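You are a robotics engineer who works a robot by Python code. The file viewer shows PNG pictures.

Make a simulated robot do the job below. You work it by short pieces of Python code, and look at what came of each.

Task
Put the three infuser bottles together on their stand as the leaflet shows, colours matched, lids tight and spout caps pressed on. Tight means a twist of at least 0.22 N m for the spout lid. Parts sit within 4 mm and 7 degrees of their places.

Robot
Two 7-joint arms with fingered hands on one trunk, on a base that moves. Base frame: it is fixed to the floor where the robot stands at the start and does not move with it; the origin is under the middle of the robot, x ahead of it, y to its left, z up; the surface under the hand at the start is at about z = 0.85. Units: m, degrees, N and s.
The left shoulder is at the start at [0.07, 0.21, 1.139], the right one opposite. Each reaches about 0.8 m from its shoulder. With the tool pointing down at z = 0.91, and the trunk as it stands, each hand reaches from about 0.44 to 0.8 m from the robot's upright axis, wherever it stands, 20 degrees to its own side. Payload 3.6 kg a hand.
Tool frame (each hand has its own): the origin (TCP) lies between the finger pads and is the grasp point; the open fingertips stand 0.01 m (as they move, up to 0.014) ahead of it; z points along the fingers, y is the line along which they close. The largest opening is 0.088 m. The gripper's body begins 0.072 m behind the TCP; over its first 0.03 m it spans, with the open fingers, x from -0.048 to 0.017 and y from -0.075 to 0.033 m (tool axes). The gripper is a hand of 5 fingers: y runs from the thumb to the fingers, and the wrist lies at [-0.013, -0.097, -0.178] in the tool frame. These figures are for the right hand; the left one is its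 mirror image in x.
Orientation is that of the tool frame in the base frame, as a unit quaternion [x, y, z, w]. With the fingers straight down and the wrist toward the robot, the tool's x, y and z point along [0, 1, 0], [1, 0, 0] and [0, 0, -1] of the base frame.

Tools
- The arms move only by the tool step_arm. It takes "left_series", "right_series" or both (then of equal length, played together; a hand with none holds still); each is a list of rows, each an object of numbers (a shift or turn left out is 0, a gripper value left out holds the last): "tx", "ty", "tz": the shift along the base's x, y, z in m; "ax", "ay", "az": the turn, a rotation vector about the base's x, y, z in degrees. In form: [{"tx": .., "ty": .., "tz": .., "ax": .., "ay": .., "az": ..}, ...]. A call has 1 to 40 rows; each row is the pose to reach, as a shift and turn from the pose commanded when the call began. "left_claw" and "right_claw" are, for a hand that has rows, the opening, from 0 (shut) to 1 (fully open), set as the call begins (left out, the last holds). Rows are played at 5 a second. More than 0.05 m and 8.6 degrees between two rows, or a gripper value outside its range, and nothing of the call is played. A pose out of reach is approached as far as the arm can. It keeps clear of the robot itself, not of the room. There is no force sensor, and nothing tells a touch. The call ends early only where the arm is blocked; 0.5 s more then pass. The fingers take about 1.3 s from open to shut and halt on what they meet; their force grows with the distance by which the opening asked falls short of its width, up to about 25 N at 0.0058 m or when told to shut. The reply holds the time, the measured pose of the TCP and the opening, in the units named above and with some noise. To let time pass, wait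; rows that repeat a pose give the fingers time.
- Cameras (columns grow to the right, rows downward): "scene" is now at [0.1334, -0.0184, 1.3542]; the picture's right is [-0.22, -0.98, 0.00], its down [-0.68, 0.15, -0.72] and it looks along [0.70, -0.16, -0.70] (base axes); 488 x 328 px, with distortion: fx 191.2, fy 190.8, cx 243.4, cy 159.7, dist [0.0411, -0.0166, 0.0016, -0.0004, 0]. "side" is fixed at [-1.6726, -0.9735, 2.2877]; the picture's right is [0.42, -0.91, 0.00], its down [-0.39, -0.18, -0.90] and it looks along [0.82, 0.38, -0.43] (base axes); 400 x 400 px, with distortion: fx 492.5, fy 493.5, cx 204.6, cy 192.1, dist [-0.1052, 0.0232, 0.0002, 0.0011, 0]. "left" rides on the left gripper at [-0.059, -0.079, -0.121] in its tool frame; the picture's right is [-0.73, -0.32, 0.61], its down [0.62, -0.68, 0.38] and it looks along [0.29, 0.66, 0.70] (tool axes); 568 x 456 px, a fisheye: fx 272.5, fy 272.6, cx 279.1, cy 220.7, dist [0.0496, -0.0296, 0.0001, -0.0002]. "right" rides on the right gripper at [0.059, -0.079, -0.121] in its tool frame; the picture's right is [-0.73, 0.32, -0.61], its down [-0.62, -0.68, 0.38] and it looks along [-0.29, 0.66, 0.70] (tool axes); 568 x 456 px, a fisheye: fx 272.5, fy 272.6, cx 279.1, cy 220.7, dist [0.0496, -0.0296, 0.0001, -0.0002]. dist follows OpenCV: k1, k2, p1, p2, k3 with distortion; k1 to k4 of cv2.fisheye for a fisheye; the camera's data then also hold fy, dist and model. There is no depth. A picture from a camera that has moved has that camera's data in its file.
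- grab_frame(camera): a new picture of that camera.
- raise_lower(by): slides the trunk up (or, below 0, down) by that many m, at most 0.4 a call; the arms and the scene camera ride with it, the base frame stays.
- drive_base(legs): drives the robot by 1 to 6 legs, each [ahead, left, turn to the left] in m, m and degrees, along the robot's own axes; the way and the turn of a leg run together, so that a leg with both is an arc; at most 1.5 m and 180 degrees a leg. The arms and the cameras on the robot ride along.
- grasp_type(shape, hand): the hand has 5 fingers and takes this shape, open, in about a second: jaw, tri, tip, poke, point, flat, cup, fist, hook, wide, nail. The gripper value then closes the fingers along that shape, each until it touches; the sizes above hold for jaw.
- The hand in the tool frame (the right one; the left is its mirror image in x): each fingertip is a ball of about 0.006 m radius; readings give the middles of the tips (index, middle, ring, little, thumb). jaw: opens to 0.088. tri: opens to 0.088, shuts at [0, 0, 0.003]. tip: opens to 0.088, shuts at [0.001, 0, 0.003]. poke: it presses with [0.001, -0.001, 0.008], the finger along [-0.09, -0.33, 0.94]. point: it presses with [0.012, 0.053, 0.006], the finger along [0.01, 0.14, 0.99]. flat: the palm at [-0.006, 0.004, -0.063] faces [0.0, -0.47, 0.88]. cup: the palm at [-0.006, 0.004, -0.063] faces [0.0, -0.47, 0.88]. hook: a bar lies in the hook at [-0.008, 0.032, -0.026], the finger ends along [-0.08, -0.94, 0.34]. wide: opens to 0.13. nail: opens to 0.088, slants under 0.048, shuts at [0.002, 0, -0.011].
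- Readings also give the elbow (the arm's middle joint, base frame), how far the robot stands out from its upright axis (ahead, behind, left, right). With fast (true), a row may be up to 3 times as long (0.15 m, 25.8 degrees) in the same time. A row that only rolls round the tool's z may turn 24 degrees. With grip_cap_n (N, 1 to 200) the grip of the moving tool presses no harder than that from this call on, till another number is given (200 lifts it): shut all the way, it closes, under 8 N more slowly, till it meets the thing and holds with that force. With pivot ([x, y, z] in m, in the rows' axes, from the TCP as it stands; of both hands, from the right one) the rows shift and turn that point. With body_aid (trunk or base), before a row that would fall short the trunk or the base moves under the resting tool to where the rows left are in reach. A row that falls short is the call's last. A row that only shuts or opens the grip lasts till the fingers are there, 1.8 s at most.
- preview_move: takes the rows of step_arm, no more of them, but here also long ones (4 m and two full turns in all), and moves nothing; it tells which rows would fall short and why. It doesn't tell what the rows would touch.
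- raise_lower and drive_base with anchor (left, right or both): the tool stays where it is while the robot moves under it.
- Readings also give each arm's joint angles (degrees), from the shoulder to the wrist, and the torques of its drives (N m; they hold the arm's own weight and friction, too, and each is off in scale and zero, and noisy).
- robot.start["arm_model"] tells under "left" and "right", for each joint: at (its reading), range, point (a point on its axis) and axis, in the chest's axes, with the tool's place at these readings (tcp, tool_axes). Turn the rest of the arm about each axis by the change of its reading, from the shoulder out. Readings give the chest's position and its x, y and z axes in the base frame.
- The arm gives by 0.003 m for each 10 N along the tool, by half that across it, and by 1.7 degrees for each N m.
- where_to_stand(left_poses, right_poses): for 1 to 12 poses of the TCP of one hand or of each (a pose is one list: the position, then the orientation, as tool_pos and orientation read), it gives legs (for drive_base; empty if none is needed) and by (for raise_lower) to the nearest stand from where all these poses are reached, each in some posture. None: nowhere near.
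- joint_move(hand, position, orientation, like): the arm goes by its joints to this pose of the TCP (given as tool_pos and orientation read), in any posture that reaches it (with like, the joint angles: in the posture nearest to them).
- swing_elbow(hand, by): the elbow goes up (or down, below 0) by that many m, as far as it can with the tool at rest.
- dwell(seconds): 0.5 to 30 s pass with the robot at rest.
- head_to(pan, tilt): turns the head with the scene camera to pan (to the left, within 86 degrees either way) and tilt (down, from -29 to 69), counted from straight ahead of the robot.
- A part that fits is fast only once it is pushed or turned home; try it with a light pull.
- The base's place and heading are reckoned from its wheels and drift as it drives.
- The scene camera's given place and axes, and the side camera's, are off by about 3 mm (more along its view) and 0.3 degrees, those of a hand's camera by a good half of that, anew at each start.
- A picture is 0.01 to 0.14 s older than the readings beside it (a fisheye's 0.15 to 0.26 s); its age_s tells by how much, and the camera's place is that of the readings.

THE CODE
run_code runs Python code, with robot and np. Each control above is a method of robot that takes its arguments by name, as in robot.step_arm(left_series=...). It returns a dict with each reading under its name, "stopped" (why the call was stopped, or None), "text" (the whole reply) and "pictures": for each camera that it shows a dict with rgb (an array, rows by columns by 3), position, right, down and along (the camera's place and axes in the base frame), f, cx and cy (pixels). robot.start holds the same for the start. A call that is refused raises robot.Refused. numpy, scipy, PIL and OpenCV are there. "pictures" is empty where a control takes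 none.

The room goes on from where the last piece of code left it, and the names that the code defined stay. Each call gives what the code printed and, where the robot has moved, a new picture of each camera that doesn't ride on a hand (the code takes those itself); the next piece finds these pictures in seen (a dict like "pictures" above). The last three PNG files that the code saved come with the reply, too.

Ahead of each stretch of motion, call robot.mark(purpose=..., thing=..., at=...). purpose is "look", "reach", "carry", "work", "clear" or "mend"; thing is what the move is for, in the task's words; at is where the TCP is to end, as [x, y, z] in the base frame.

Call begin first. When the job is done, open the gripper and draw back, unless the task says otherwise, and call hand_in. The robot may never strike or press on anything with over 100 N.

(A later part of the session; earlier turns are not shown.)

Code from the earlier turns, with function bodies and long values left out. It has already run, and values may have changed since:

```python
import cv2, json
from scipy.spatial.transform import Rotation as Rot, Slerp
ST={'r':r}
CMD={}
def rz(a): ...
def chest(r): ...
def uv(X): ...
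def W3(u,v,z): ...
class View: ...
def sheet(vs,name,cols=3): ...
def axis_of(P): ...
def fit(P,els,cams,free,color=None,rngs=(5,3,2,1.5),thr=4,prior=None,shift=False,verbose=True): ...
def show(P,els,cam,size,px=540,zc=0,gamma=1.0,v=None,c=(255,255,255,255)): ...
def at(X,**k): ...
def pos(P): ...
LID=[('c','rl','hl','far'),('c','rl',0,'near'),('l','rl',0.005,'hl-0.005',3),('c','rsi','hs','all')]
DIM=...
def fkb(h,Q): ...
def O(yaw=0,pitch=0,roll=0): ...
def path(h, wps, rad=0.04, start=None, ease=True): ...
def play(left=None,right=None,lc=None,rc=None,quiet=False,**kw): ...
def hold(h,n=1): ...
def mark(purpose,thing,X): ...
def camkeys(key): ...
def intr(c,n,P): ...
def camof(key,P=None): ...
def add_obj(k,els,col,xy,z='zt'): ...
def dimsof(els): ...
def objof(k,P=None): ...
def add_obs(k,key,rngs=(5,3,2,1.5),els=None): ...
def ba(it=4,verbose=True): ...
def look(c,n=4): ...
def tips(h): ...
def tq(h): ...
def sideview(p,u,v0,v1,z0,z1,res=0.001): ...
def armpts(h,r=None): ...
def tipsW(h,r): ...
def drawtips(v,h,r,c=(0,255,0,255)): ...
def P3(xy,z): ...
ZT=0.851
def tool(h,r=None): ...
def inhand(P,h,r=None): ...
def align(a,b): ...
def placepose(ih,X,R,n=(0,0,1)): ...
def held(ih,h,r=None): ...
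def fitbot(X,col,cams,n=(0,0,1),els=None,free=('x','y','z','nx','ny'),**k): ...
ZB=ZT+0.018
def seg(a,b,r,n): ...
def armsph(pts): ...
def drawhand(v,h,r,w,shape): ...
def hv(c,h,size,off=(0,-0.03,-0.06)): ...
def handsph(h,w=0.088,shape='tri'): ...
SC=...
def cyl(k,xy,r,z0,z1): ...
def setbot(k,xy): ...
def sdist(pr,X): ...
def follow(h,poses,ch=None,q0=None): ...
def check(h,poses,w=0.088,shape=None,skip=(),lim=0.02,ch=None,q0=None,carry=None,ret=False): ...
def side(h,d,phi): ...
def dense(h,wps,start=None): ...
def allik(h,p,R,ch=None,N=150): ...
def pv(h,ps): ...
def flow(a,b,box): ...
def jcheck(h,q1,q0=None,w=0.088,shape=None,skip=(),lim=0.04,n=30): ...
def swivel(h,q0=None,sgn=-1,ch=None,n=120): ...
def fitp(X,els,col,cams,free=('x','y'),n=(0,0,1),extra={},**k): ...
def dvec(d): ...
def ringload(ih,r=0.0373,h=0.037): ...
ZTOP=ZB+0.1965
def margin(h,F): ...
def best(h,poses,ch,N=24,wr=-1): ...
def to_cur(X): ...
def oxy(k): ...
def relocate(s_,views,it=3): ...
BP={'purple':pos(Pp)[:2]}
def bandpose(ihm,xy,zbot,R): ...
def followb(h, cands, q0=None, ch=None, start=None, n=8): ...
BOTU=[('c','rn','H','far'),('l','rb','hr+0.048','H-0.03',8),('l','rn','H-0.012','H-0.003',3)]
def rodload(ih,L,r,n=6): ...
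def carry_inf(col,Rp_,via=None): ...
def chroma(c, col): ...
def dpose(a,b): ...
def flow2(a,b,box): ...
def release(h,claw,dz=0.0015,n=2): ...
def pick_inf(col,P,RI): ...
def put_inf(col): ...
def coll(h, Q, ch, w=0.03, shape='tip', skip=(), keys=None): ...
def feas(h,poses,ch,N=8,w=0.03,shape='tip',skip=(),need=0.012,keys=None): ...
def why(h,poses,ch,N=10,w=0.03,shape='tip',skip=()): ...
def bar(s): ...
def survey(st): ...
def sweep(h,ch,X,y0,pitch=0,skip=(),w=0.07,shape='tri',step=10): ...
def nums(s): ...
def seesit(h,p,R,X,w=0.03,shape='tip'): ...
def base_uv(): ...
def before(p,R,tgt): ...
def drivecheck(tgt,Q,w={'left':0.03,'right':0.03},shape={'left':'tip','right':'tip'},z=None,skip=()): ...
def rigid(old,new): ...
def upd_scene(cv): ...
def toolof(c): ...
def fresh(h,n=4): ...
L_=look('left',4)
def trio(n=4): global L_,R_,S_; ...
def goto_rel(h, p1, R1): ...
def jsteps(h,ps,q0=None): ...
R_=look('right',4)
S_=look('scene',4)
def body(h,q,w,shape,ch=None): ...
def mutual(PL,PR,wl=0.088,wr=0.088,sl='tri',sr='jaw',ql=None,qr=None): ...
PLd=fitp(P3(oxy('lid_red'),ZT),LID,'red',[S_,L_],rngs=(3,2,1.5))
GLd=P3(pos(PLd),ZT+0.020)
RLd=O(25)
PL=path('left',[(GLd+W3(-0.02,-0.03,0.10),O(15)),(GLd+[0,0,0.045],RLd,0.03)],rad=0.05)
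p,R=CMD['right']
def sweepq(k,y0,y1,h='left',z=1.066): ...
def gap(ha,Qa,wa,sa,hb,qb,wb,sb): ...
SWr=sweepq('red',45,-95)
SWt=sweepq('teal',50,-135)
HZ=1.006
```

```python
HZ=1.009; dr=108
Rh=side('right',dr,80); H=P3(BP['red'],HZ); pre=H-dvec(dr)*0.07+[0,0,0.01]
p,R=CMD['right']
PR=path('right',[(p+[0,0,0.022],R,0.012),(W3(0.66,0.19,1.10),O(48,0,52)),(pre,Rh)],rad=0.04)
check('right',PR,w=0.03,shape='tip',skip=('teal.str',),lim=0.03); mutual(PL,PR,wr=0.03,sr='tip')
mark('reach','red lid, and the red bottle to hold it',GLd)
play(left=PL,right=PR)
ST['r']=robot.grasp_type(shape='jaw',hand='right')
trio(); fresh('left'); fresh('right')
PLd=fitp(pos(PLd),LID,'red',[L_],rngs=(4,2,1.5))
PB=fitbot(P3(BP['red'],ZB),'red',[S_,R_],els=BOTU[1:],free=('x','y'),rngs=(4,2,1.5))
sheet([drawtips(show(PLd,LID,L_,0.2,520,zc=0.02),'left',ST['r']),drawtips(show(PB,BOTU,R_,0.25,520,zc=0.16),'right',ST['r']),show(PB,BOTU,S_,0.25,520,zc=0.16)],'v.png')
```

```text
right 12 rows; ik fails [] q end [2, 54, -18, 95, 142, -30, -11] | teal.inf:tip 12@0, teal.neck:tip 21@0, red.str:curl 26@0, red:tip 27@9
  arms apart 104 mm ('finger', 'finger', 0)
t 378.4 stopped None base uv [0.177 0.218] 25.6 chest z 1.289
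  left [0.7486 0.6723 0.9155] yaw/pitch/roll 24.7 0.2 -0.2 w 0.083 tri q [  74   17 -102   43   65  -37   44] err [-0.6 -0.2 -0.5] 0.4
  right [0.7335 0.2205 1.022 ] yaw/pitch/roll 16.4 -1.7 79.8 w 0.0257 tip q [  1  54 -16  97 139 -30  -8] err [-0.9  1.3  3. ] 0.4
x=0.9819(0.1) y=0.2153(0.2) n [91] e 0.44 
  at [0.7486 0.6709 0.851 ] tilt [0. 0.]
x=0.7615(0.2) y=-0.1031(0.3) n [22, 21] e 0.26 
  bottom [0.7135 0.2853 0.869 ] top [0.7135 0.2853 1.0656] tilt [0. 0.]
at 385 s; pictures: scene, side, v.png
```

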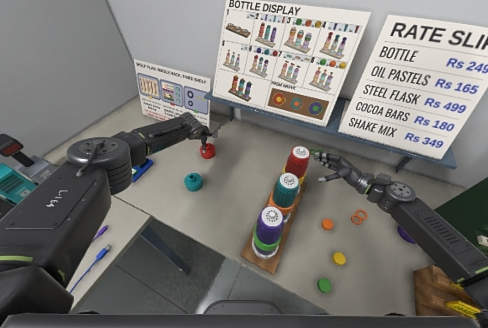

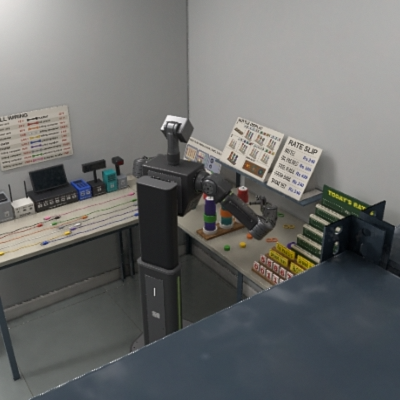

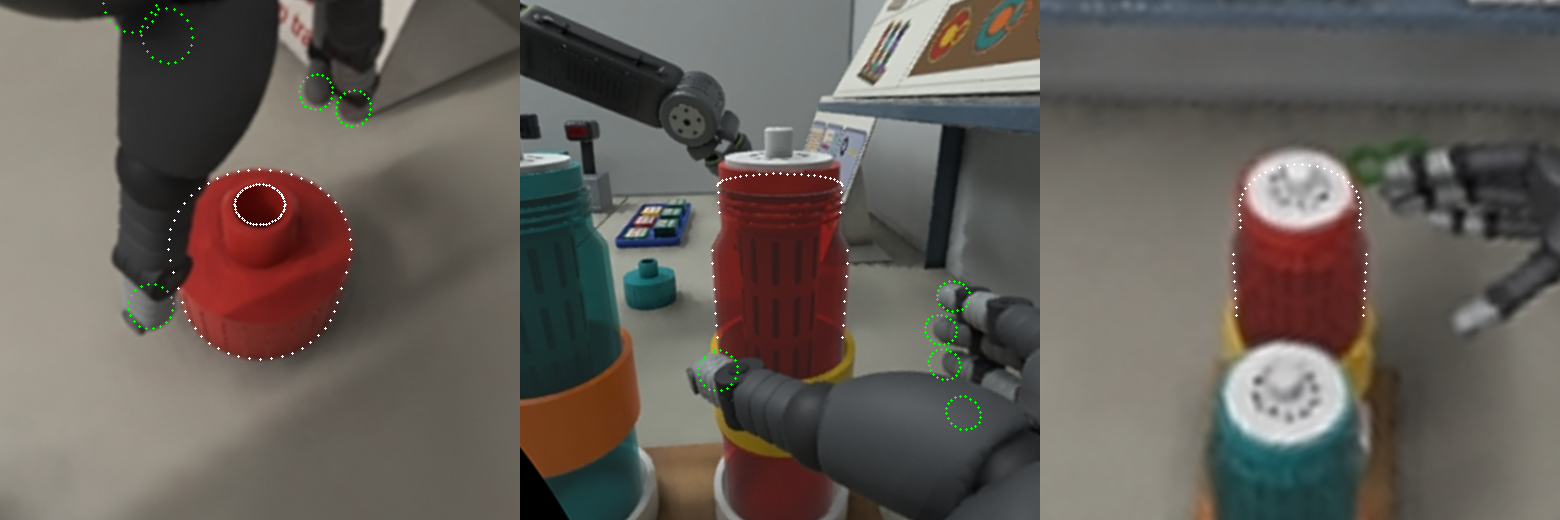

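```python
BP['red']=W3(0.7132,0.2855,0)[:2]
GLd=W3(0.7488,0.6712,ZT+0.0205); H=P3(BP['red'],HZ)-Rh.apply([0,0,0.002])
PL=path('left',[(GLd,RLd,0.016)]); PR=path('right',[(H-[0,0,0.001],Rh,0.022)])
play(left=PL,right=PR); 
pl,_=fresh('left'); pr,_=fresh('right'); print(uv(pl-GLd),uv(pr-H))
trio(3)
sheet([drawtips(show(PLd,LID,L_,0.16,520,zc=0.02),'left',ST['r']),drawtips(show(PB,BOTU,R_,0.2,520,zc=0.16),'right',ST['r']),drawtips(show(PB,BOTU,S_,0.2,520,zc=0.16),'right',ST['r'])],'v.png')
```

```text
t 389.7 stopped None base uv [0.177 0.218] 25.6 chest z 1.289
  left [0.7471 0.6728 0.8726] yaw/pitch/roll 24.7 0.1 -0.1 w 0.083 tri q [ 69  11 -99  30  68 -31  36] err [-1.7  1.6  1.1] 0.3
  right [0.7119 0.284  1.0106] yaw/pitch/roll 16.4 -1.7 79.8 w 0.0803 jaw q [  7  49 -26 100 131 -21  -3] err [-1.9  0.3  2.3] 0.4
[-0.0026  0.0022 -0.0002] [-0.0017  0.001  -0.0001]
at 395 s; pictures: scene, side, v.png
```

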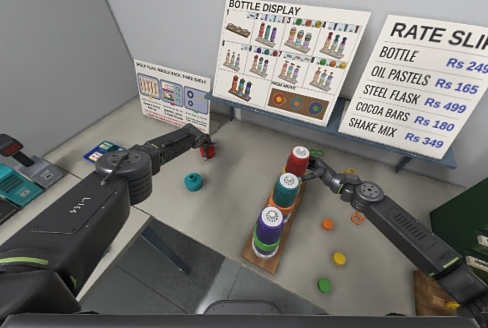

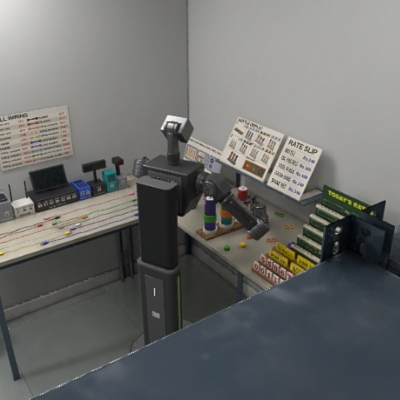

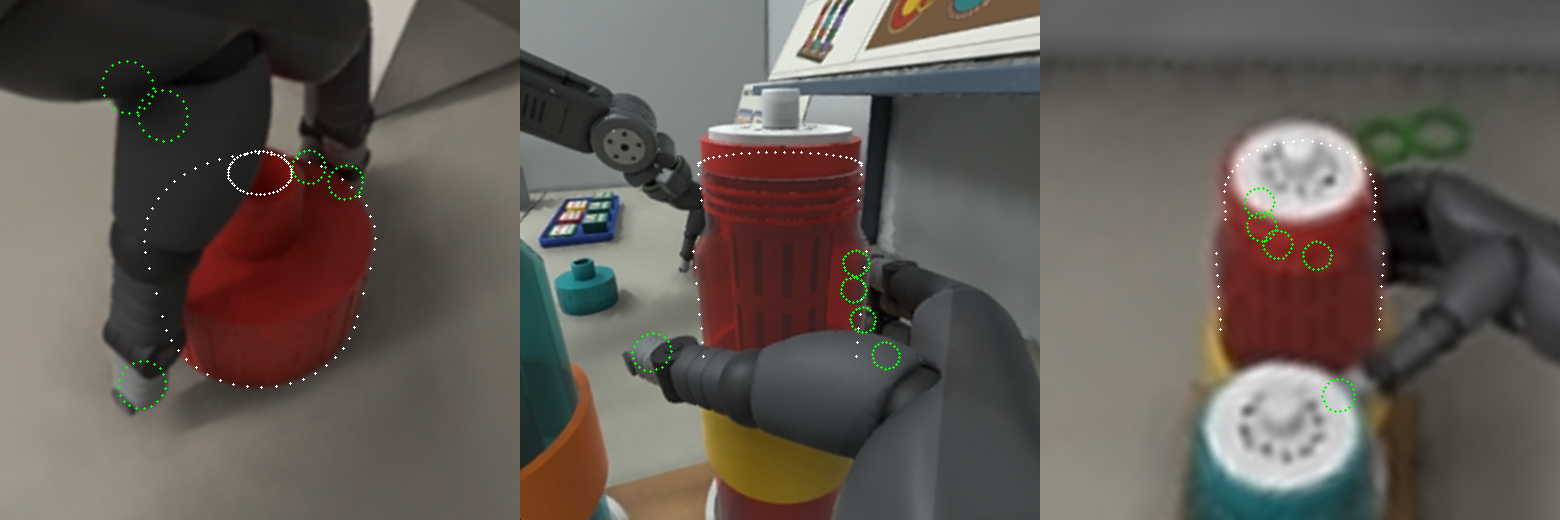

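```python
a,Ra=CMD['left']; b,Rb=CMD['right']
play(left=[(a+W3(0.0022,-0.0019,0),Ra)]*4,right=[(b+W3(0.0013,-0.0005,0),Rb)]*4,lc=0,rc=0,grip_cap_n=14)
print(tips('left')[[0,1,4]]); print(tips('right')); print(tq('left'),tq('right'))
trio(); fresh('left'); fresh('right')
PLd=fitp(pos(PLd),LID[:3],'red',[L_],rngs=(4,2,1.5))
FLG=[('l','rf',0.0015,0.0075,4),('l','rs',0.0095,0.0115,2),('l','rk',0.015,0.023,3)]
sheet([drawtips(show(PLd,LID,L_,0.13,520,zc=0.02),'left',ST['r']),drawtips(show(PB,BOTU,R_,0.13,520,zc=0.18),'right',ST['r']),drawtips(show(PB,BOTU,S_,0.13,520,zc=0.18),'right',ST['r'])],'v.png')
```

```text
t 398.5 stopped None base uv [0.178 0.218] 25.6 chest z 1.289
  left [0.7493 0.6714 0.8707] yaw/pitch/roll 24.7 0.1 -0.1 w 0.0607 tri q [ 68  10 -99  28  69 -31  34] err [-1.7  2.1 -0.8] 0.3
  right [0.7135 0.2839 1.0096] yaw/pitch/roll 17.3 -0.8 79.8 w 0.0637 jaw q [  7  49 -26  99 131 -21  -3] err [-1.6  0.8  1.3] 0.2
[[-0.0066  0.0379  0.0037]
 [ 0.0071  0.0388  0.0031]
 [ 0.0004 -0.0326  0.0032]]
[[ 0.0051  0.0374  0.0045]
 [-0.0091  0.0358  0.0036]
 [-0.0229  0.0382  0.    ]
 [-0.0358  0.0357 -0.0099]
 [ 0.0001 -0.0381  0.0028]]
[15.68  1.42  3.08 -0.97 -0.14  0.35 -0.04] [ 5.48  7.71  3.87  3.72  0.18 -0.22 -0.04]
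x=0.9851(0.1) y=0.2159(0.1) n [26] e 0.25 
  at [0.7511 0.6729 0.851 ] tilt [0. 0.]
at 399 s; pictures: scene, side, v.png
```

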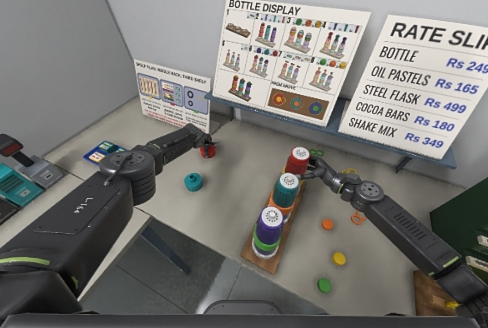

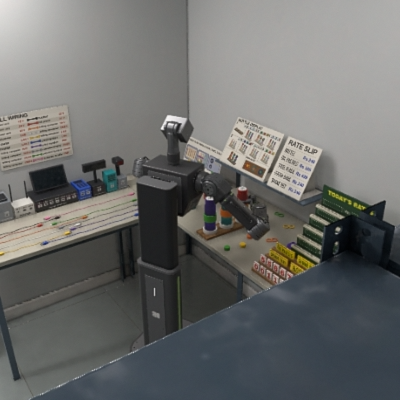

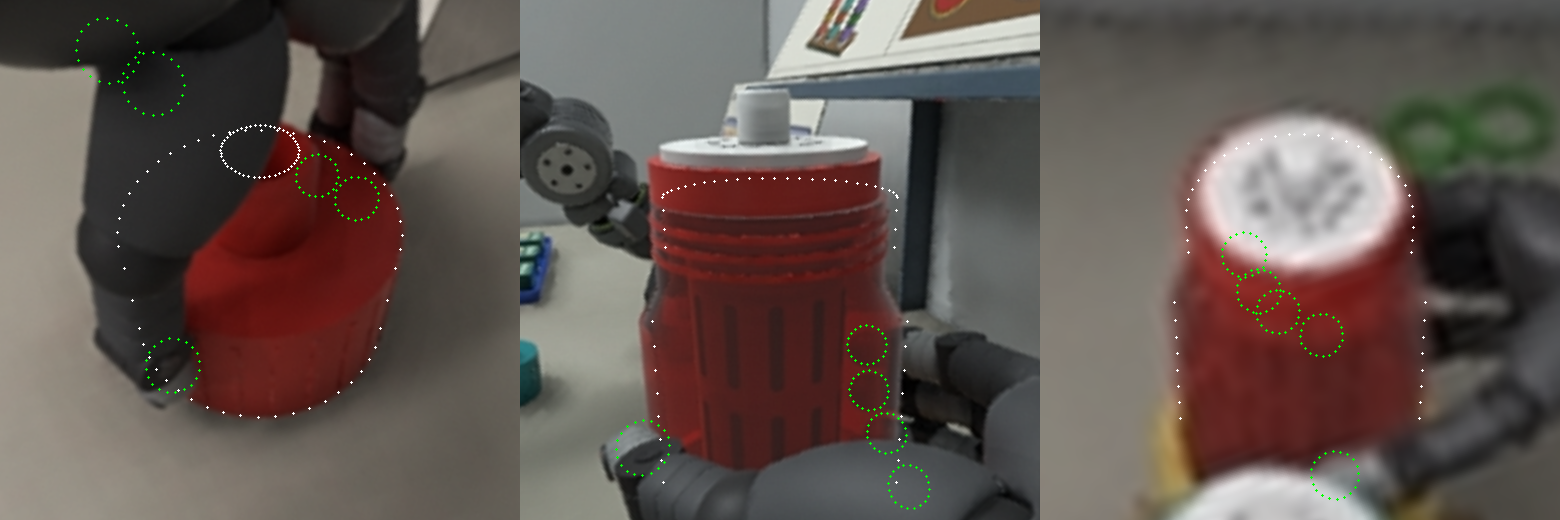

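```python
DIM['hf']=0.009; DIM['hsd']=0.0125
# origin at the bottle rim
TOPS=[('l','rb',-0.065,-0.032,6),('l','rf',0.0015,0.007,4),('c','rf',0.009,'near',0.3),('c','rs',0.0115,'side',0.75)]
TOPS_S=[('l','rb',-0.07,-0.035,6),('c','rs',0.0118,'all')]
def fittop(k,cams,els,free=('x','y','z','nx','ny'),X=None,n=(0,0,1),**kw):
    return fitp(P3(BP[k],ZTOP+0.0005) if X is None else X,els,k,cams,free=free,n=n,**kw)
X0=P3(BP['red'],ZTOP+0.0005)+W3(-0.003,0,0)
PT=fittop('red',[S_,R_],[TOPS_S,TOPS],X=X0,rngs=(4,2,1.5))
fittop('red',[R_],TOPS,X=X0,rngs=(4,2,1.5)); fittop('red',[S_],TOPS_S,X=X0,free=('x','y'),rngs=(3,2,1.5))
sheet([show(PT,TOPS,R_,0.13,700,zc=-0.015,c=(0,255,0,255)),show(PT,TOPS_S,S_,0.13,700,zc=-0.015,c=(0,255,0,255))],'v.png')
```

```text
x=0.7579(0.2) y=-0.1015(0.1) z=1.0658(0.1) nx=-0.0163(3.9) ny=0.0102(3.8) n [36, 31] e 0.21 
  at [0.7097 0.2849 1.0658] tilt [-1.1  0. ]
x=0.7580(0.1) y=-0.1015(0.1) z=1.0658(0.1) nx=-0.0174(3.3) ny=0.0079(3.3) n [32] e 0.14 
  at [0.7097 0.2849 1.0658] tilt [-1.1 -0.1]
x=0.7560(0.2) y=-0.1005(0.2) n [36] e 0.06 
  at [0.7074 0.2848 1.066 ] tilt [0. 0.]
at 399 s; pictures: v.png
```

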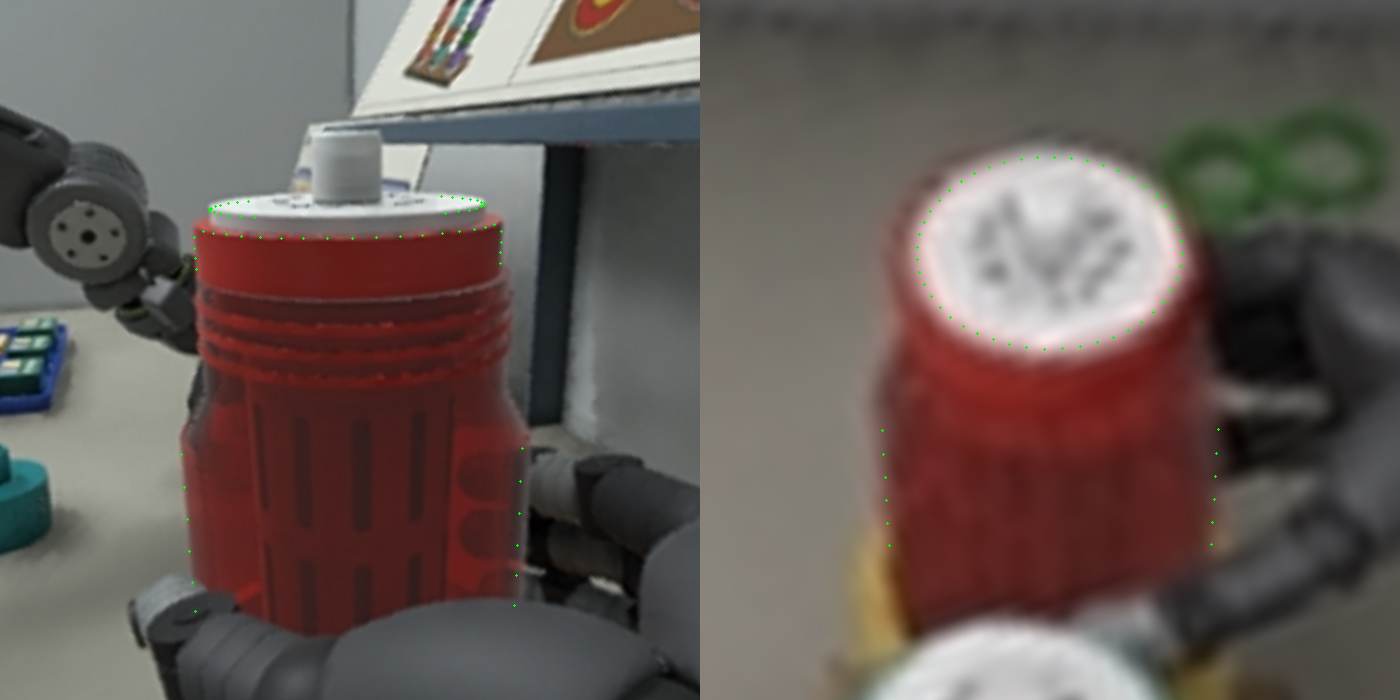

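```python
ih=inhand(PLd,'left'); print(ih)
TB=W3(0.7128,0.2852,1.084)
Y0=42
pt,Rt=placepose(ih,TB,O(Y0)); p0,R0c=CMD['left']
PL=path('left',[(p0+[0,0,0.04],R0c,0.02),(W3(0.69,0.52,1.09),O(25)),(pt+W3(0,0.07,0.028),O(36)),(pt+[0,0,0.024],Rt,0.03),(pt,Rt,0.012)],rad=0.06)
load=(np.array([ih[0]+[0.026*np.cos(a),0.026*np.sin(a),-z] for a in np.arange(10)*np.pi/5 for z in (0.007,0.027)]),np.full(20,0.007))
SC.pop('lid_red',None)
q=check('left',PL,w=0.065,shape='tri',lim=0.04,carry=load); jsteps('left',PL); mutual(PL,hold('right'),wl=0.065,wr=0.064)
def turn(h,X,p,R,angs,dz=0,n=(0,0,1)):
    n=np.array(n,float); out=[]
    for a in angs:
        D=Rot.from_rotvec(n*np.radians(a)); out.append((X+D.apply(p-X)+n*dz*a/360,D*R))
    return out
ST1=turn('left',TB,pt-[0,0,0.035],Rt,-np.arange(0,150,10))
F=follow('left',ST1,q0=q); print([(Y0-10*i,f[0].round().astype(int).tolist(),round(f[1]*1000,1)) for i,f in enumerate(F)][::2])
print(pv('left',PL+path('left',[ST1[0]],start=(pt,Rt))+ST1))
```

```text
(array([0.0009, 0.0019, 0.0202]), array([ 0.0012,  0.0016, -1.    ]))
left 17 rows; ik fails [] q end [108, -20, -112, 68, 80, -79, 106] | red.str:load -5@16, red.inf:load 9@16, table:load 10@0, red.neck:load 18@16
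  jstep [1, 9, 13, 12, 10, 8, 7, 6, 5, 6, 8, 8, 7, 6, 4, 1, 0] margin (1.0, 6)
  arms apart 72 mm ('tip', 'thumb', 16)
[(42, [104, -21, -115, 68, 77, -77, 109], np.float64(0.0)), (22, [105, -14, -115, 77, 72, -65, 97], np.float64(0.0)), (2, [105, -8, -115, 82, 70, -53, 80], np.float64(0.0)), (-18, [103, -3, -114, 82, 76, -41, 55], np.float64(0.0)), (-38, [99, 0, -110, 78, 93, -37, 17], np.float64(0.0)), (-58, [91, 0, -100, 68, 108, -46, -22], np.float64(0.0)), (-78, [86, -5, -92, 54, 117, -61, -53], np.float64(0.0)), (-98, [85, -17, -90, 28, 123, -80, -82], np.float64(0.0))]
every row is in reach
at 399 s; pictures: scene, side
```

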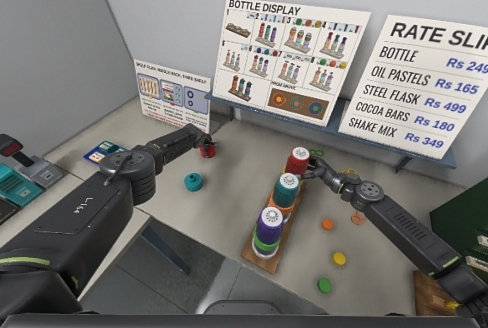

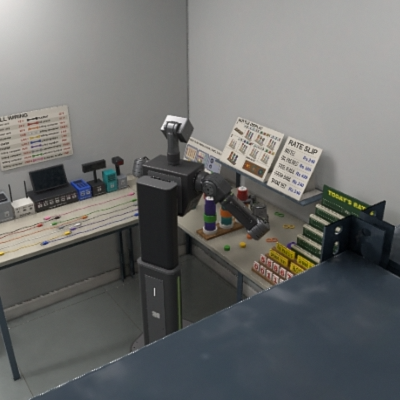

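```python
Y0=28
pt,Rt=placepose(ih,TB,O(Y0))
PL=path('left',[(p0+[0,0,0.04],R0c,0.02),(W3(0.69,0.52,1.09),O(20)),(pt+W3(0,0.07,0.028),O(25)),(pt+[0,0,0.024],Rt,0.03),(pt,Rt,0.012)],rad=0.06)
q=check('left',PL,w=0.065,shape='tri',lim=0.04,carry=load,skip=('red.str',)); jsteps('left',PL)
b,Rb=CMD['right']; PR=[(b+W3(0.002,0,0)*min(1,(i+1)/4),Rb) for i in range(len(PL))]
mark('carry','red lid',pt-[0,0,0.034])
play(left=PL,right=PR); print(tips('left')[[0,1,4]])
trio(); fresh('left'); fresh('right'); X,n=held(ih,'left'); print(uv(X),uv(n))
LIDS=[('l','rl',0.004,0.030,6),('c','rl',0,'near',0.2),('c','rl','hl','far'),('l',0.0115,0.038,0.052,3)]
PLd=fitp(X,[LIDS[:3],LIDS[:3],LIDS[:2]+LIDS[3:]],'red',[S_,L_,R_],free=('x','y','z','nx','ny'),n=n,rngs=(5,3,2,1.5))
PT=fittop('red',[R_],TOPS[:3],X=W3(0.7125,0.285,1.066),rngs=(4,2,1.5))
sheet([show(PT,TOPS,c,0.13,v=show(PLd,LIDS,c,0.14,540,zc=0.0),c=(0,255,0,255)) for c in (S_,L_,R_)],'v.png')
```

```text
left 17 rows; ik fails [] q end [100, -12, -103, 75, 66, -79, 95] | red.inf:load 9@16, table:load 10@0, red.neck:load 18@16
  jstep [1, 9, 13, 12, 10, 8, 7, 5, 5, 6, 6, 6, 6, 5, 4, 1, 0] margin (1.0000000000000142, 6)
t 403.2 stopped None base uv [0.177 0.218] 25.6 chest z 1.2914
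  left [0.7099 0.2842 1.104 ] yaw/pitch/roll 28.0 0.3 0.2 w 0.0558 tri q [ 100  -11 -103   77   65  -80   96] err [-1.7  0.7 -0.2] 0.3
  right [0.7156 0.2826 1.0098] yaw/pitch/roll 16.0 -2.1 79.8 w 0.0599 jaw q [  8  49 -27  98 132 -21  -4] err [-1.5 -0.5  1.5] 0.4
[[-0.007   0.0374  0.0033]
 [ 0.0074  0.038   0.003 ]
 [-0.0008 -0.0331  0.0025]]
[0.7093 0.288  1.0832] [ 0.001  -0.0062  1.    ]
x=0.7610(0.2) y=-0.0998(0.2) z=1.0836(0.2) nx=-0.0593(7.2) ny=-0.0125(7.1) n [28, 26, 25] e 0.32 
  at [0.7115 0.2879 1.0836] tilt [-2.6 -2.3]
x=0.7616(0.1) y=-0.1031(0.1) z=1.0651(0.1) nx=0.0121(3.4) ny=0.0099(3.3) n [29] e 0.13 
  at [0.7137 0.2853 1.0651] tilt [0.3 0.8]
at 403 s; pictures: scene, side, v.png
```

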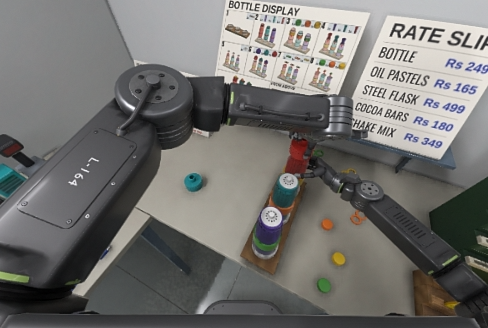

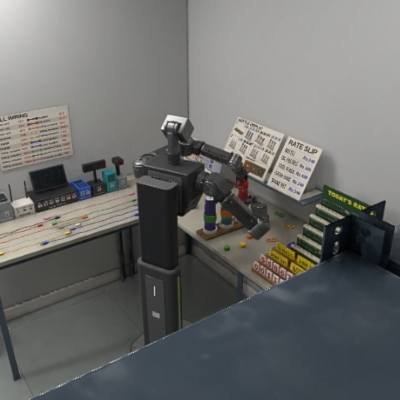

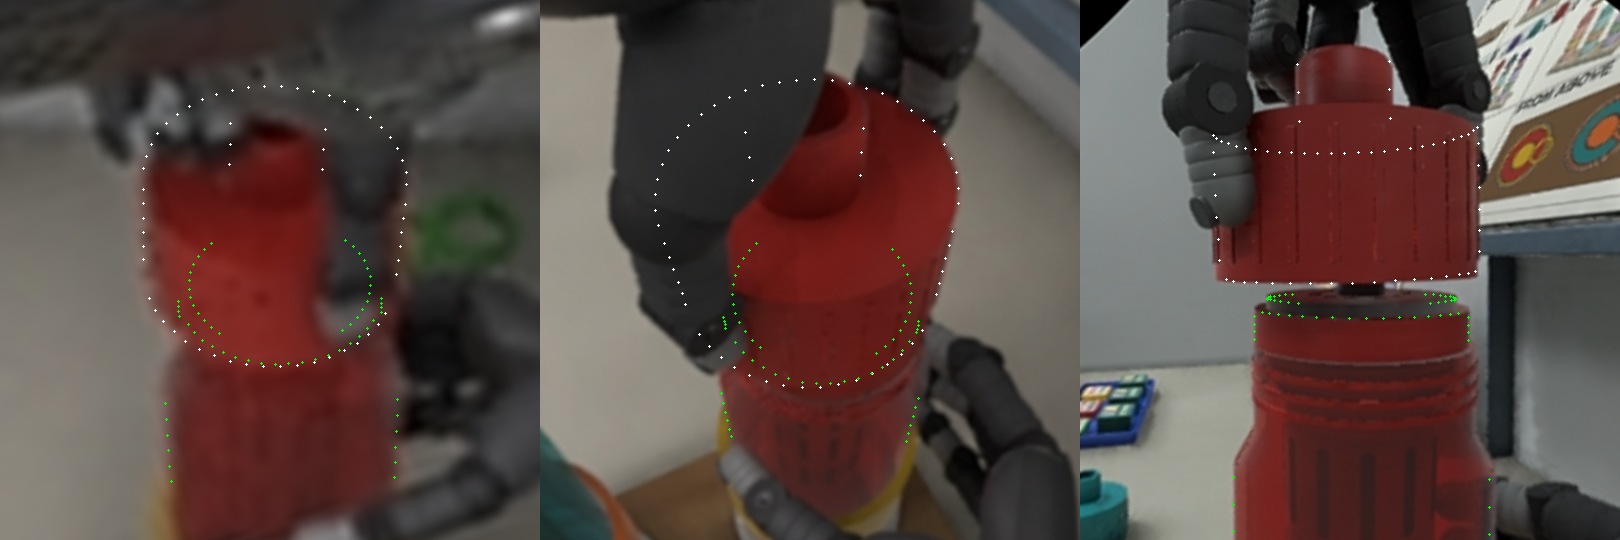

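```python
DIM['rsp']=0.0115
LR=[('l','rl',0.003,0.030,8),('c','rl',0,'near',0.15),('c','rl','hl','near',0.3),('l','rsp',0.044,0.053,4),('c','rsp','hs','near',0.2)]
LL=[('l','rl',0.004,0.030,6),('c','rl',0,'near',0.2),('c','rl','hl','all'),('l','rsp',0.040,0.052,3),('c','rsp','hs','far'),('c','rsi','hs','all')]
def handmask(c,thr=0.16):
    im=cv2.GaussianBlur(c['rgb'].astype(np.float32),(0,0),0.7); sat=(im.max(2)-im.min(2))/(im.max(2)+8); return sat
import cv2
P_a=fitp(pos(PLd),LR,'red',[R_],free=('x','y','z','nx','ny'),n=axis_of(PLd),rngs=(3,2,1.5))
P_b=fitp(pos(PLd),LL,'red',[L_],free=('x','y','z','nx','ny'),n=axis_of(PLd),rngs=(3,2,1.5))
P_c=fitp(pos(PLd),[LR,LL],'red',[R_,L_],free=('x','y','z','nx','ny'),n=axis_of(PLd),rngs=(3,2,1.5),shift=0.3)
NECK=[('l','rb',-0.065,-0.032,6),('l','rf',0.0015,0.007,4),('c','rf',0.009,'near',0.3),('c',0.0272,0.0,'near',0.3)]
P_n=fittop('red',[R_],NECK,X=pos(PT),rngs=(3,2,1.5))
sheet([show(P_n,NECK,R_,0.1,v=show(P_a,LR,R_,0.12,800,zc=0.005),c=(0,255,0,255)),show(P_b,LL,L_,0.12,800,zc=0.02)],'v.png')
print(uv(R_['position']),uv(L_['position']),uv(S_['position']))
```

```text
x=0.7590(0.1) y=-0.1006(0.1) z=1.0820(0.1) nx=-0.0032(2.1) ny=0.0136(2.1) n [50] e 0.15 
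  at [0.7102 0.2862 1.082 ] tilt [-0.5  0.6]
x=0.7583(0.3) y=-0.1004(0.2) z=1.0860(0.4) nx=-0.0201(4.2) ny=-0.0156(5.0) n [57] e 0.30 
  at [0.7094 0.286  1.086 ] tilt [-0.6 -1.3]
x=0.7594(0.5) y=-0.1008(0.5) z=1.0824(0.6) nx=-0.0087(5.0) ny=0.0083(4.3) n [51, 60] e 0.26 [[-0.1, 1.1], [-2.5, -1.2]]
  at [0.7106 0.2862 1.0824] tilt [-0.7  0.2]
x=0.7612(0.3) y=-0.1035(0.3) z=1.0654(0.3) nx=-0.0035(8.0) ny=-0.0051(8.1) n [45] e 0.30 
  at [0.7135 0.2848 1.0654] tilt [-0.  -0.4]
[0.6732 0.1582 1.0874] [0.6639 0.1953 1.2264] [0.2904 0.2713 1.5033]
at 403 s; pictures: v.png
```

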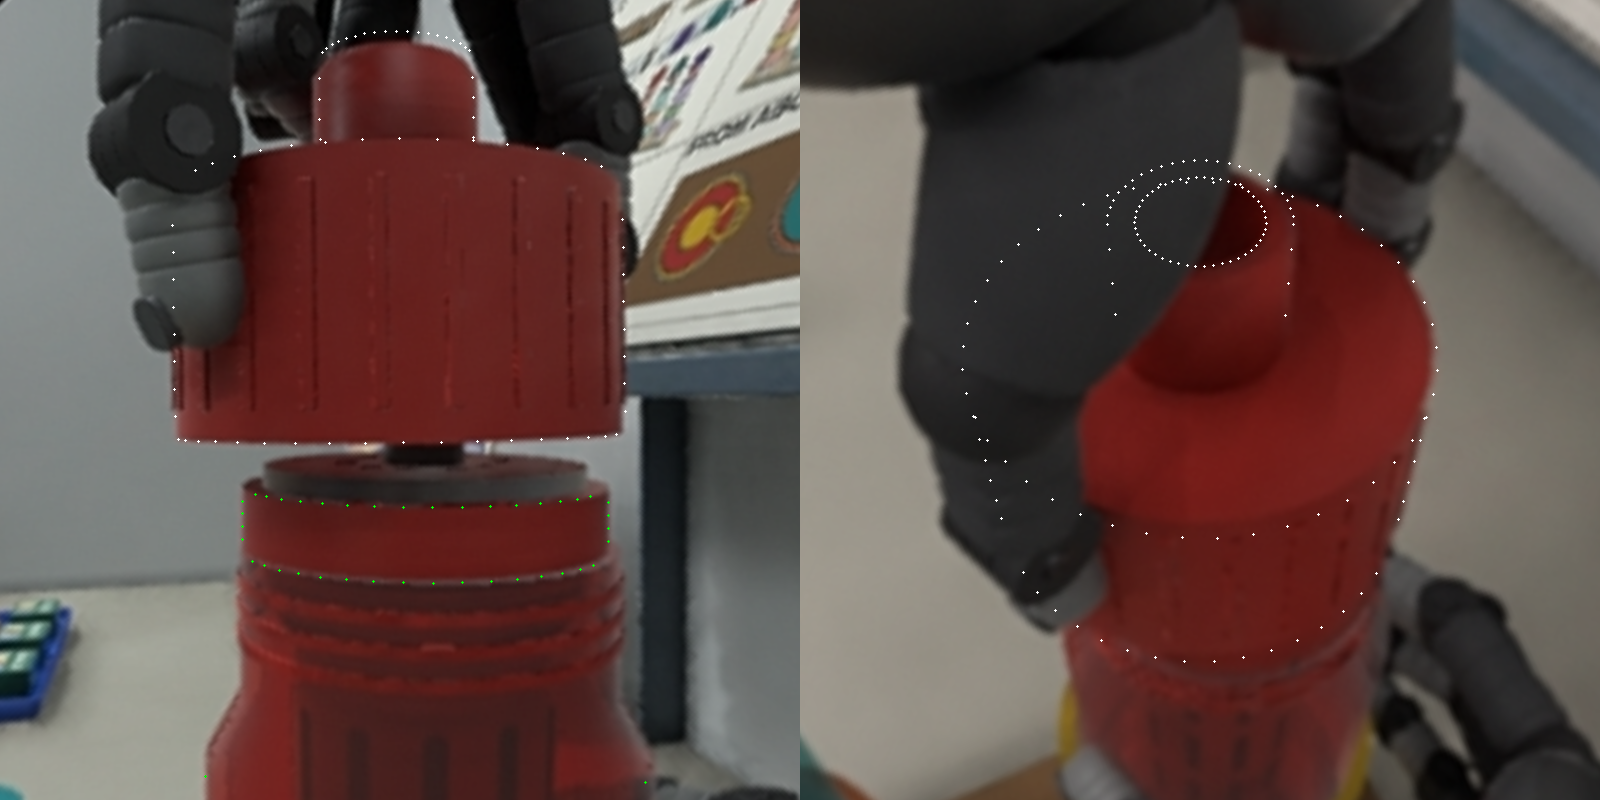

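```python
DIM['rsp']=0.012; DIM['hs']=0.0545
p,R=CMD['left']; d=W3(0.0038,-0.0015,0); R1=align(axis_of(P_a),(0,0,1))*R
play(left=path('left',[(p+d-[0,0,0.002],R1,0.003),(p+d-[0,0,0.013],R1,0.005)],rad=0.002))
trio(); fresh('left')
P_a=fitp(pos(P_a)+d-[0,0,0.013],LR,'red',[R_],free=('x','y','z','nx','ny'),rngs=(5,3,2,1.5))
NECK2=[('l','rb',-0.065,-0.032,8),('l',0.027,-0.019,-0.016,2)]
P_n=fittop('red',[R_,S_],NECK2,X=pos(P_n),free=('x','y'),rngs=(3,2,1.5))
sheet([show(P_n,NECK2,c,0.1,v=show(P_a,LR,c,0.12,540,zc=0.0),c=(0,255,0,255)) for c in (S_,L_,R_)],'v.png')
print(tq('left'),tq('right'))
```

```text
t 404.5 stopped None base uv [0.177 0.218] 25.6 chest z 1.2914
  left [0.7133 0.2828 1.0907] yaw/pitch/roll 28.1 0.2 0.8 w 0.0562 tri q [  98  -13 -104   75   64  -79   96] err [-2.   0.8 -0.5] 0.3
  right [0.7157 0.2825 1.0098] yaw/pitch/roll 16.0 -2.1 79.8 w 0.0599 jaw q [  8  49 -27  98 132 -21  -4] err [-1.5 -0.6  1.5] 0.4
x=0.7615(0.3) y=-0.1024(0.2) z=1.0701(0.1) nx=0.0105(3.9) ny=0.0112(3.9) n [68] e 0.33 
  at [0.7132 0.2858 1.0701] tilt [0.2 0.9]
x=0.7608(0.1) y=-0.1043(0.1) n [11, 20] e 0.14 
  at [0.7135 0.2838 1.0654] tilt [0. 0.]
[11.89  1.53  5.57 -2.41 -0.57  0.02 -0.05] [ 6.73  7.81  5.19  4.19  0.25  0.03 -0.1 ]
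at 405 s; pictures: scene, side, v.png
```

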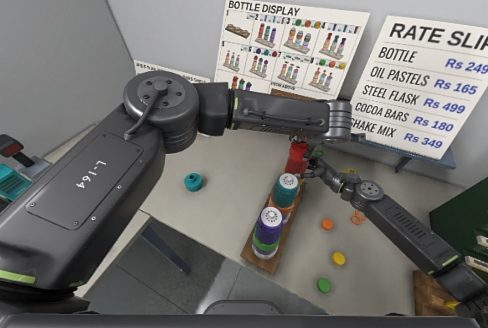

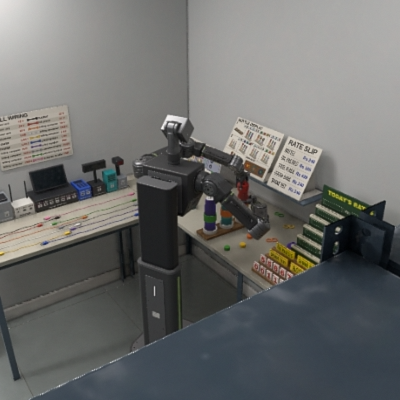

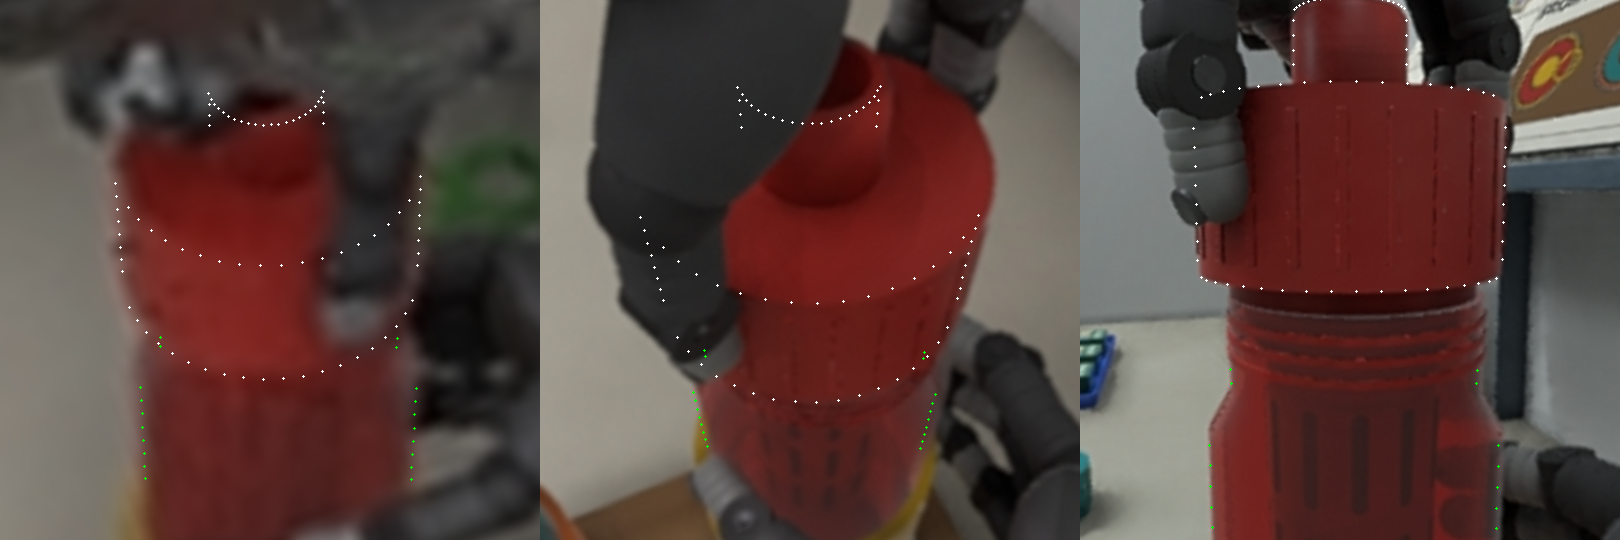

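```python
def lidpose(P,k,cam,els=LR,rngs=(5,3,2,1.5),d=(0,0,0)):
    return fitp(pos(P)+d,els,k,[cam],free=('x','y','z','nx','ny'),n=axis_of(P),rngs=rngs,verbose=False)
p,R=CMD['left']; d=W3(0.0006,-0.0013,0); z0=tool('left')[0][2]
play(left=path('left',[(p+d-[0,0,0.003],R,0.003),(p+d-[0,0,0.0185],R,0.004)],rad=0.002))
trio(); pl,_=fresh('left'); print('hand sank',z0-pl[2])
P_a=lidpose(P_a,'red',R_,d=d-[0,0,z0-pl[2]]); print('in hand',inhand(P_a,'left'))
P_n=fittop('red',[R_,S_],NECK2[:1],X=pos(P_n),free=('x','y'),rngs=(3,2,1.5))
sheet([show(P_n,NECK2,c,0.1,v=show(P_a,LR,c,0.12,540,zc=0.0),c=(0,255,0,255)) for c in (S_,L_,R_)],'v.png')
print(tq('left'),tq('right'))
```

```text
t 406.3 stopped None base uv [0.177 0.218] 25.6 chest z 1.2871
  left [0.7157 0.2829 1.0772] yaw/pitch/roll 28.2 0.3 0.7 w 0.0571 tri q [  95  -13 -102   74   61  -80   95] err [-0.3  2.2  4.5] 0.5
  right [0.7157 0.2827 1.0096] yaw/pitch/roll 16.1 -1.9 79.7 w 0.0597 jaw q [  8  50 -27  99 132 -21  -3] err [-1.4 -0.5  1.3] 0.5
hand sank 0.01537532857590751
  at [0.7143 0.2849 1.0552] tilt [0.  0.9]
in hand (array([0.0011, 0.    , 0.0195]), array([ 0.0272,  0.0131, -0.9995]))
x=0.7613(0.1) y=-0.1039(0.1) n [7, 16] e 0.07 
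  at [0.7138 0.2845 1.0654] tilt [0. 0.]
[ 8.73  1.55  3.58 -1.9   0.   -0.01 -0.11] [ 7.26  7.34  4.87  4.89  0.38 -0.42 -0.08]
at 406 s; pictures: scene, side, v.png
```

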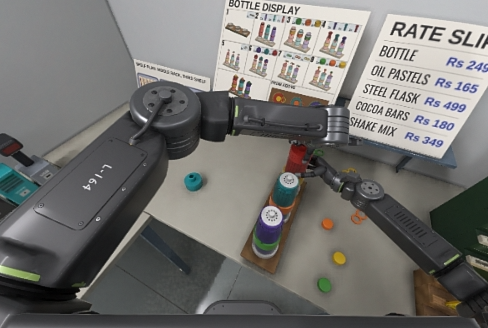

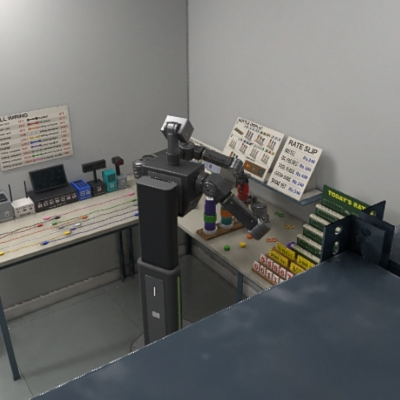

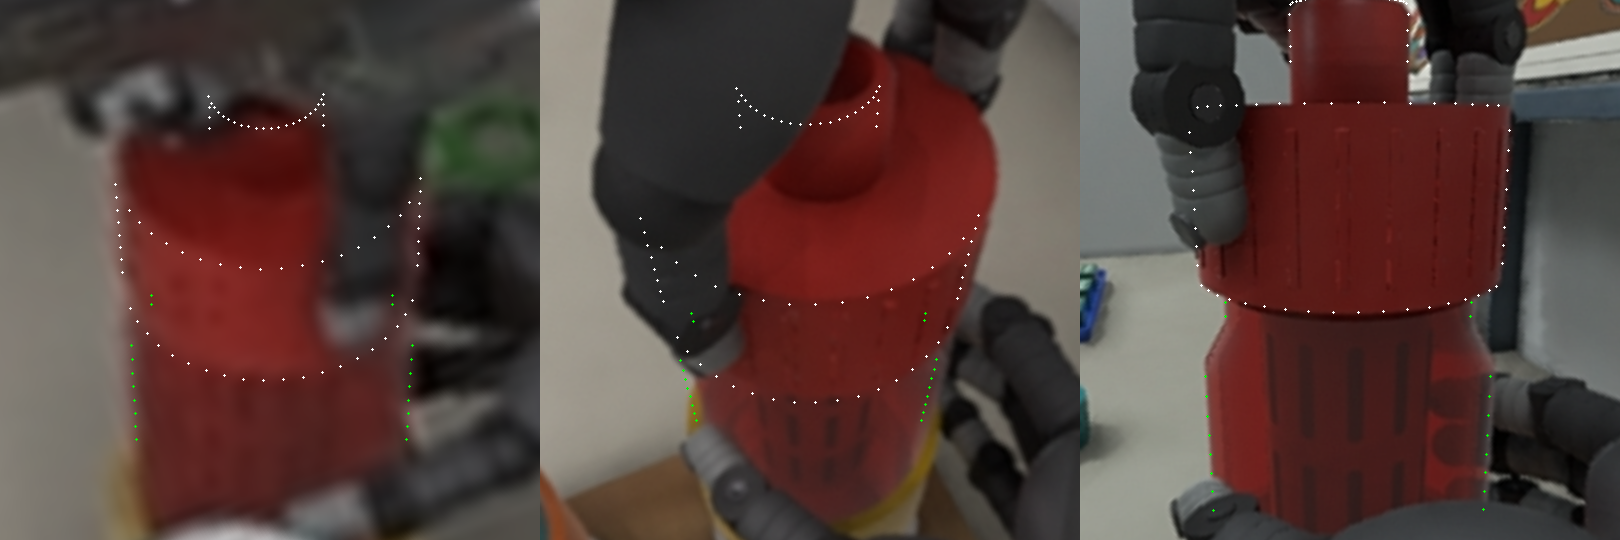

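```python
def angs(total,step=8.0):
    n=int(np.ceil(abs(total)/step+0.9)); w=np.ones(n); 
    if n>2: w[0]=0.55; w[-1]=0.55
    return np.cumsum(w)/w.sum()*total
def stroke(h,total,dz=0.0,step=8.0,c=None):
    p,R=CMD[h]; c=np.zeros(3) if c is None else np.array(c)      # c: lid centre in the tool frame
    X=p+R.apply(c); A=angs(total,step); return [(X+rz(a).apply(p-X)+[0,0,dz*a/total],rz(a)*R) for a in A]
R_0=R_
PL=stroke('left',-118,dz=0.0,c=(0.0008,0.0012,0)); check('left',PL,w=0.065,shape='tri',skip=('red',),lim=0.03); jsteps('left',PL); mutual(PL,hold('right'),wl=0.065,wr=0.064); print(pv('left',PL))
mark('work','screw the red lid on',PL[-1][0])
play(left=PL); print(tq('left'),tq('right')); print(tips('left')[[0,1,4]])
trio(); fresh('left'); P_a=lidpose(P_a,'red',R_); print('in hand',inhand(P_a,'left'))
P_n=fittop('red',[R_,S_],NECK2[:1],X=pos(P_n),free=('x','y'),rngs=(3,2,1.5))
sheet([show(P_n,NECK2,c,0.1,v=show(P_a,LR,c,0.13,540,zc=0.0),c=(0,255,0,255)) for c in (S_,L_,R_)],'v.png')
```

```text
left 16 rows; ik fails [] q end [83, -12, -83, 40, 113, -74, -69] | 
  jstep [4, 6, 7, 8, 9, 10, 11, 13, 14, 14, 14, 13, 12, 12, 11, 6] margin (3.928940504415337, 6)
  arms apart 34 mm ('tip', 'palm', 9)
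every row is in reach
t 410.1 stopped None base uv [0.177 0.218] 25.6 chest z 1.2886
  left [0.7151 0.2856 1.0737] yaw/pitch/roll -89.8 0.1 0.6 w 0.0564 tri q [ 85 -10 -88  43 118 -72 -68] err [-0.7  2.4  1. ] 0.4
  right [0.7157 0.2823 1.01  ] yaw/pitch/roll 17.3 -0.6 79.7 w 0.0593 jaw q [  8  49 -26  99 132 -21  -4] err [-1.4 -0.8  1.7] 0.3
[12.07 -1.24  3.41  0.03  0.5  -0.06 -0.1 ] [ 6.51  7.73  5.17  4.74  0.44 -0.08  0.  ]
[[-0.0078  0.0374  0.0045]
 [ 0.0081  0.0367  0.0031]
 [-0.0006 -0.0343  0.0023]]
  at [0.7143 0.2812 1.0557] tilt [0.1 0.7]
in hand (array([0.0008, 0.0032, 0.0191]), array([ 0.0146, -0.014 , -0.9998]))
x=0.7616(0.1) y=-0.1048(0.2) n [6, 16] e 0.07 
  at [0.7145 0.2838 1.0654] tilt [0. 0.]
at 410 s; pictures: scene, side, v.png
```

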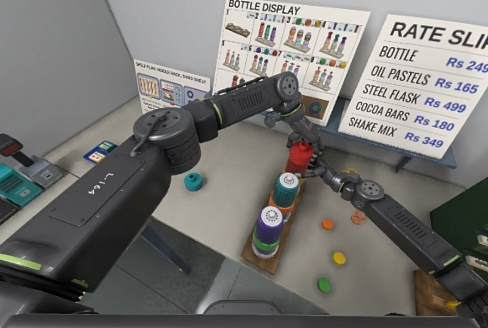

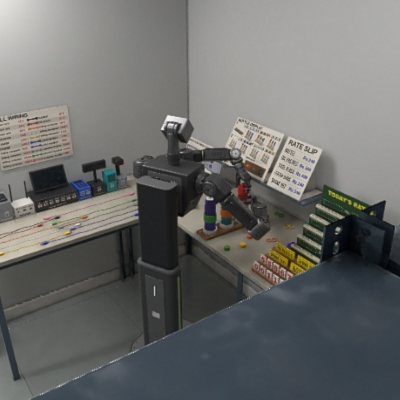

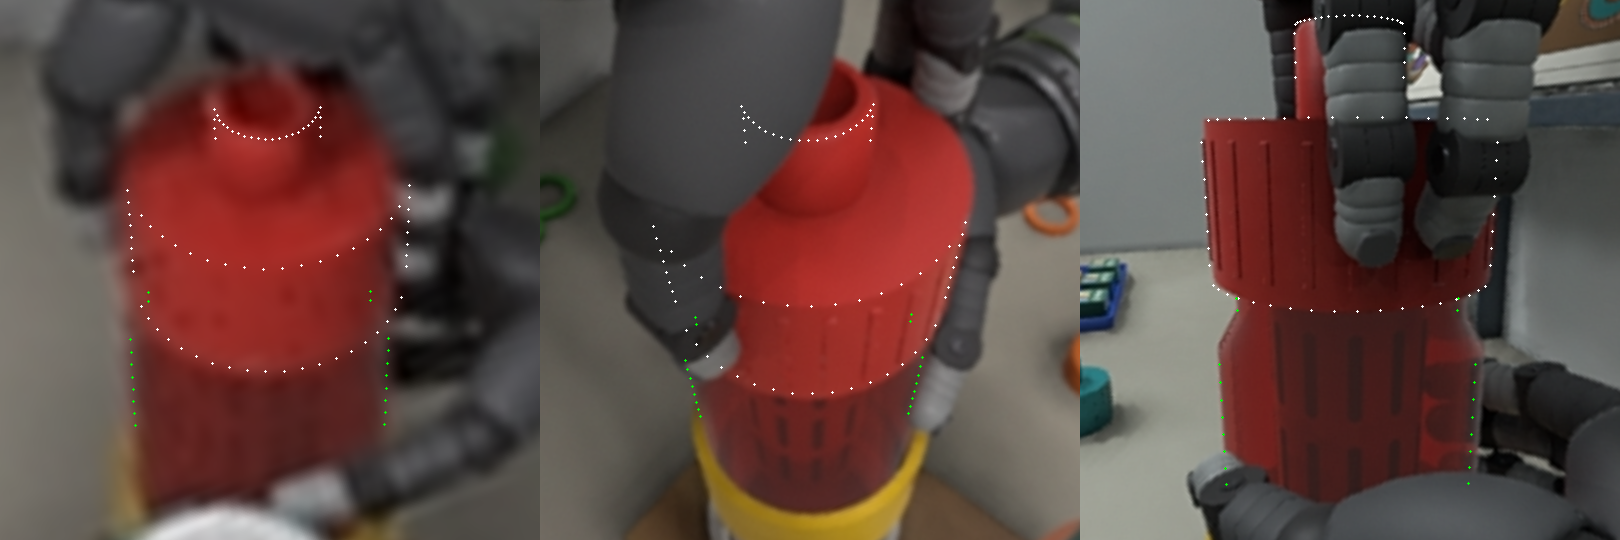

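```python
def lidz(k,cam,xy,z0):
    P=at(P3(xy,z0),**DIM); P=fit(P,[('c','rl',0,'near',0.15),('c','rl','hl','near',0.3)],[cam],['z'],k,rngs=(5,3,1.5),verbose=False); return round(P['z'],4)
AX=W3(0.714,0.2848,0)
print(lidz('red',R_0,AX,1.055),lidz('red',R_,AX,1.055))
sheet([View(c,P3(AX,1.055),0.11,700) for c in (R_0,R_)],'v.png')
```

```text
1.0556 1.056
at 410 s; pictures: v.png
```

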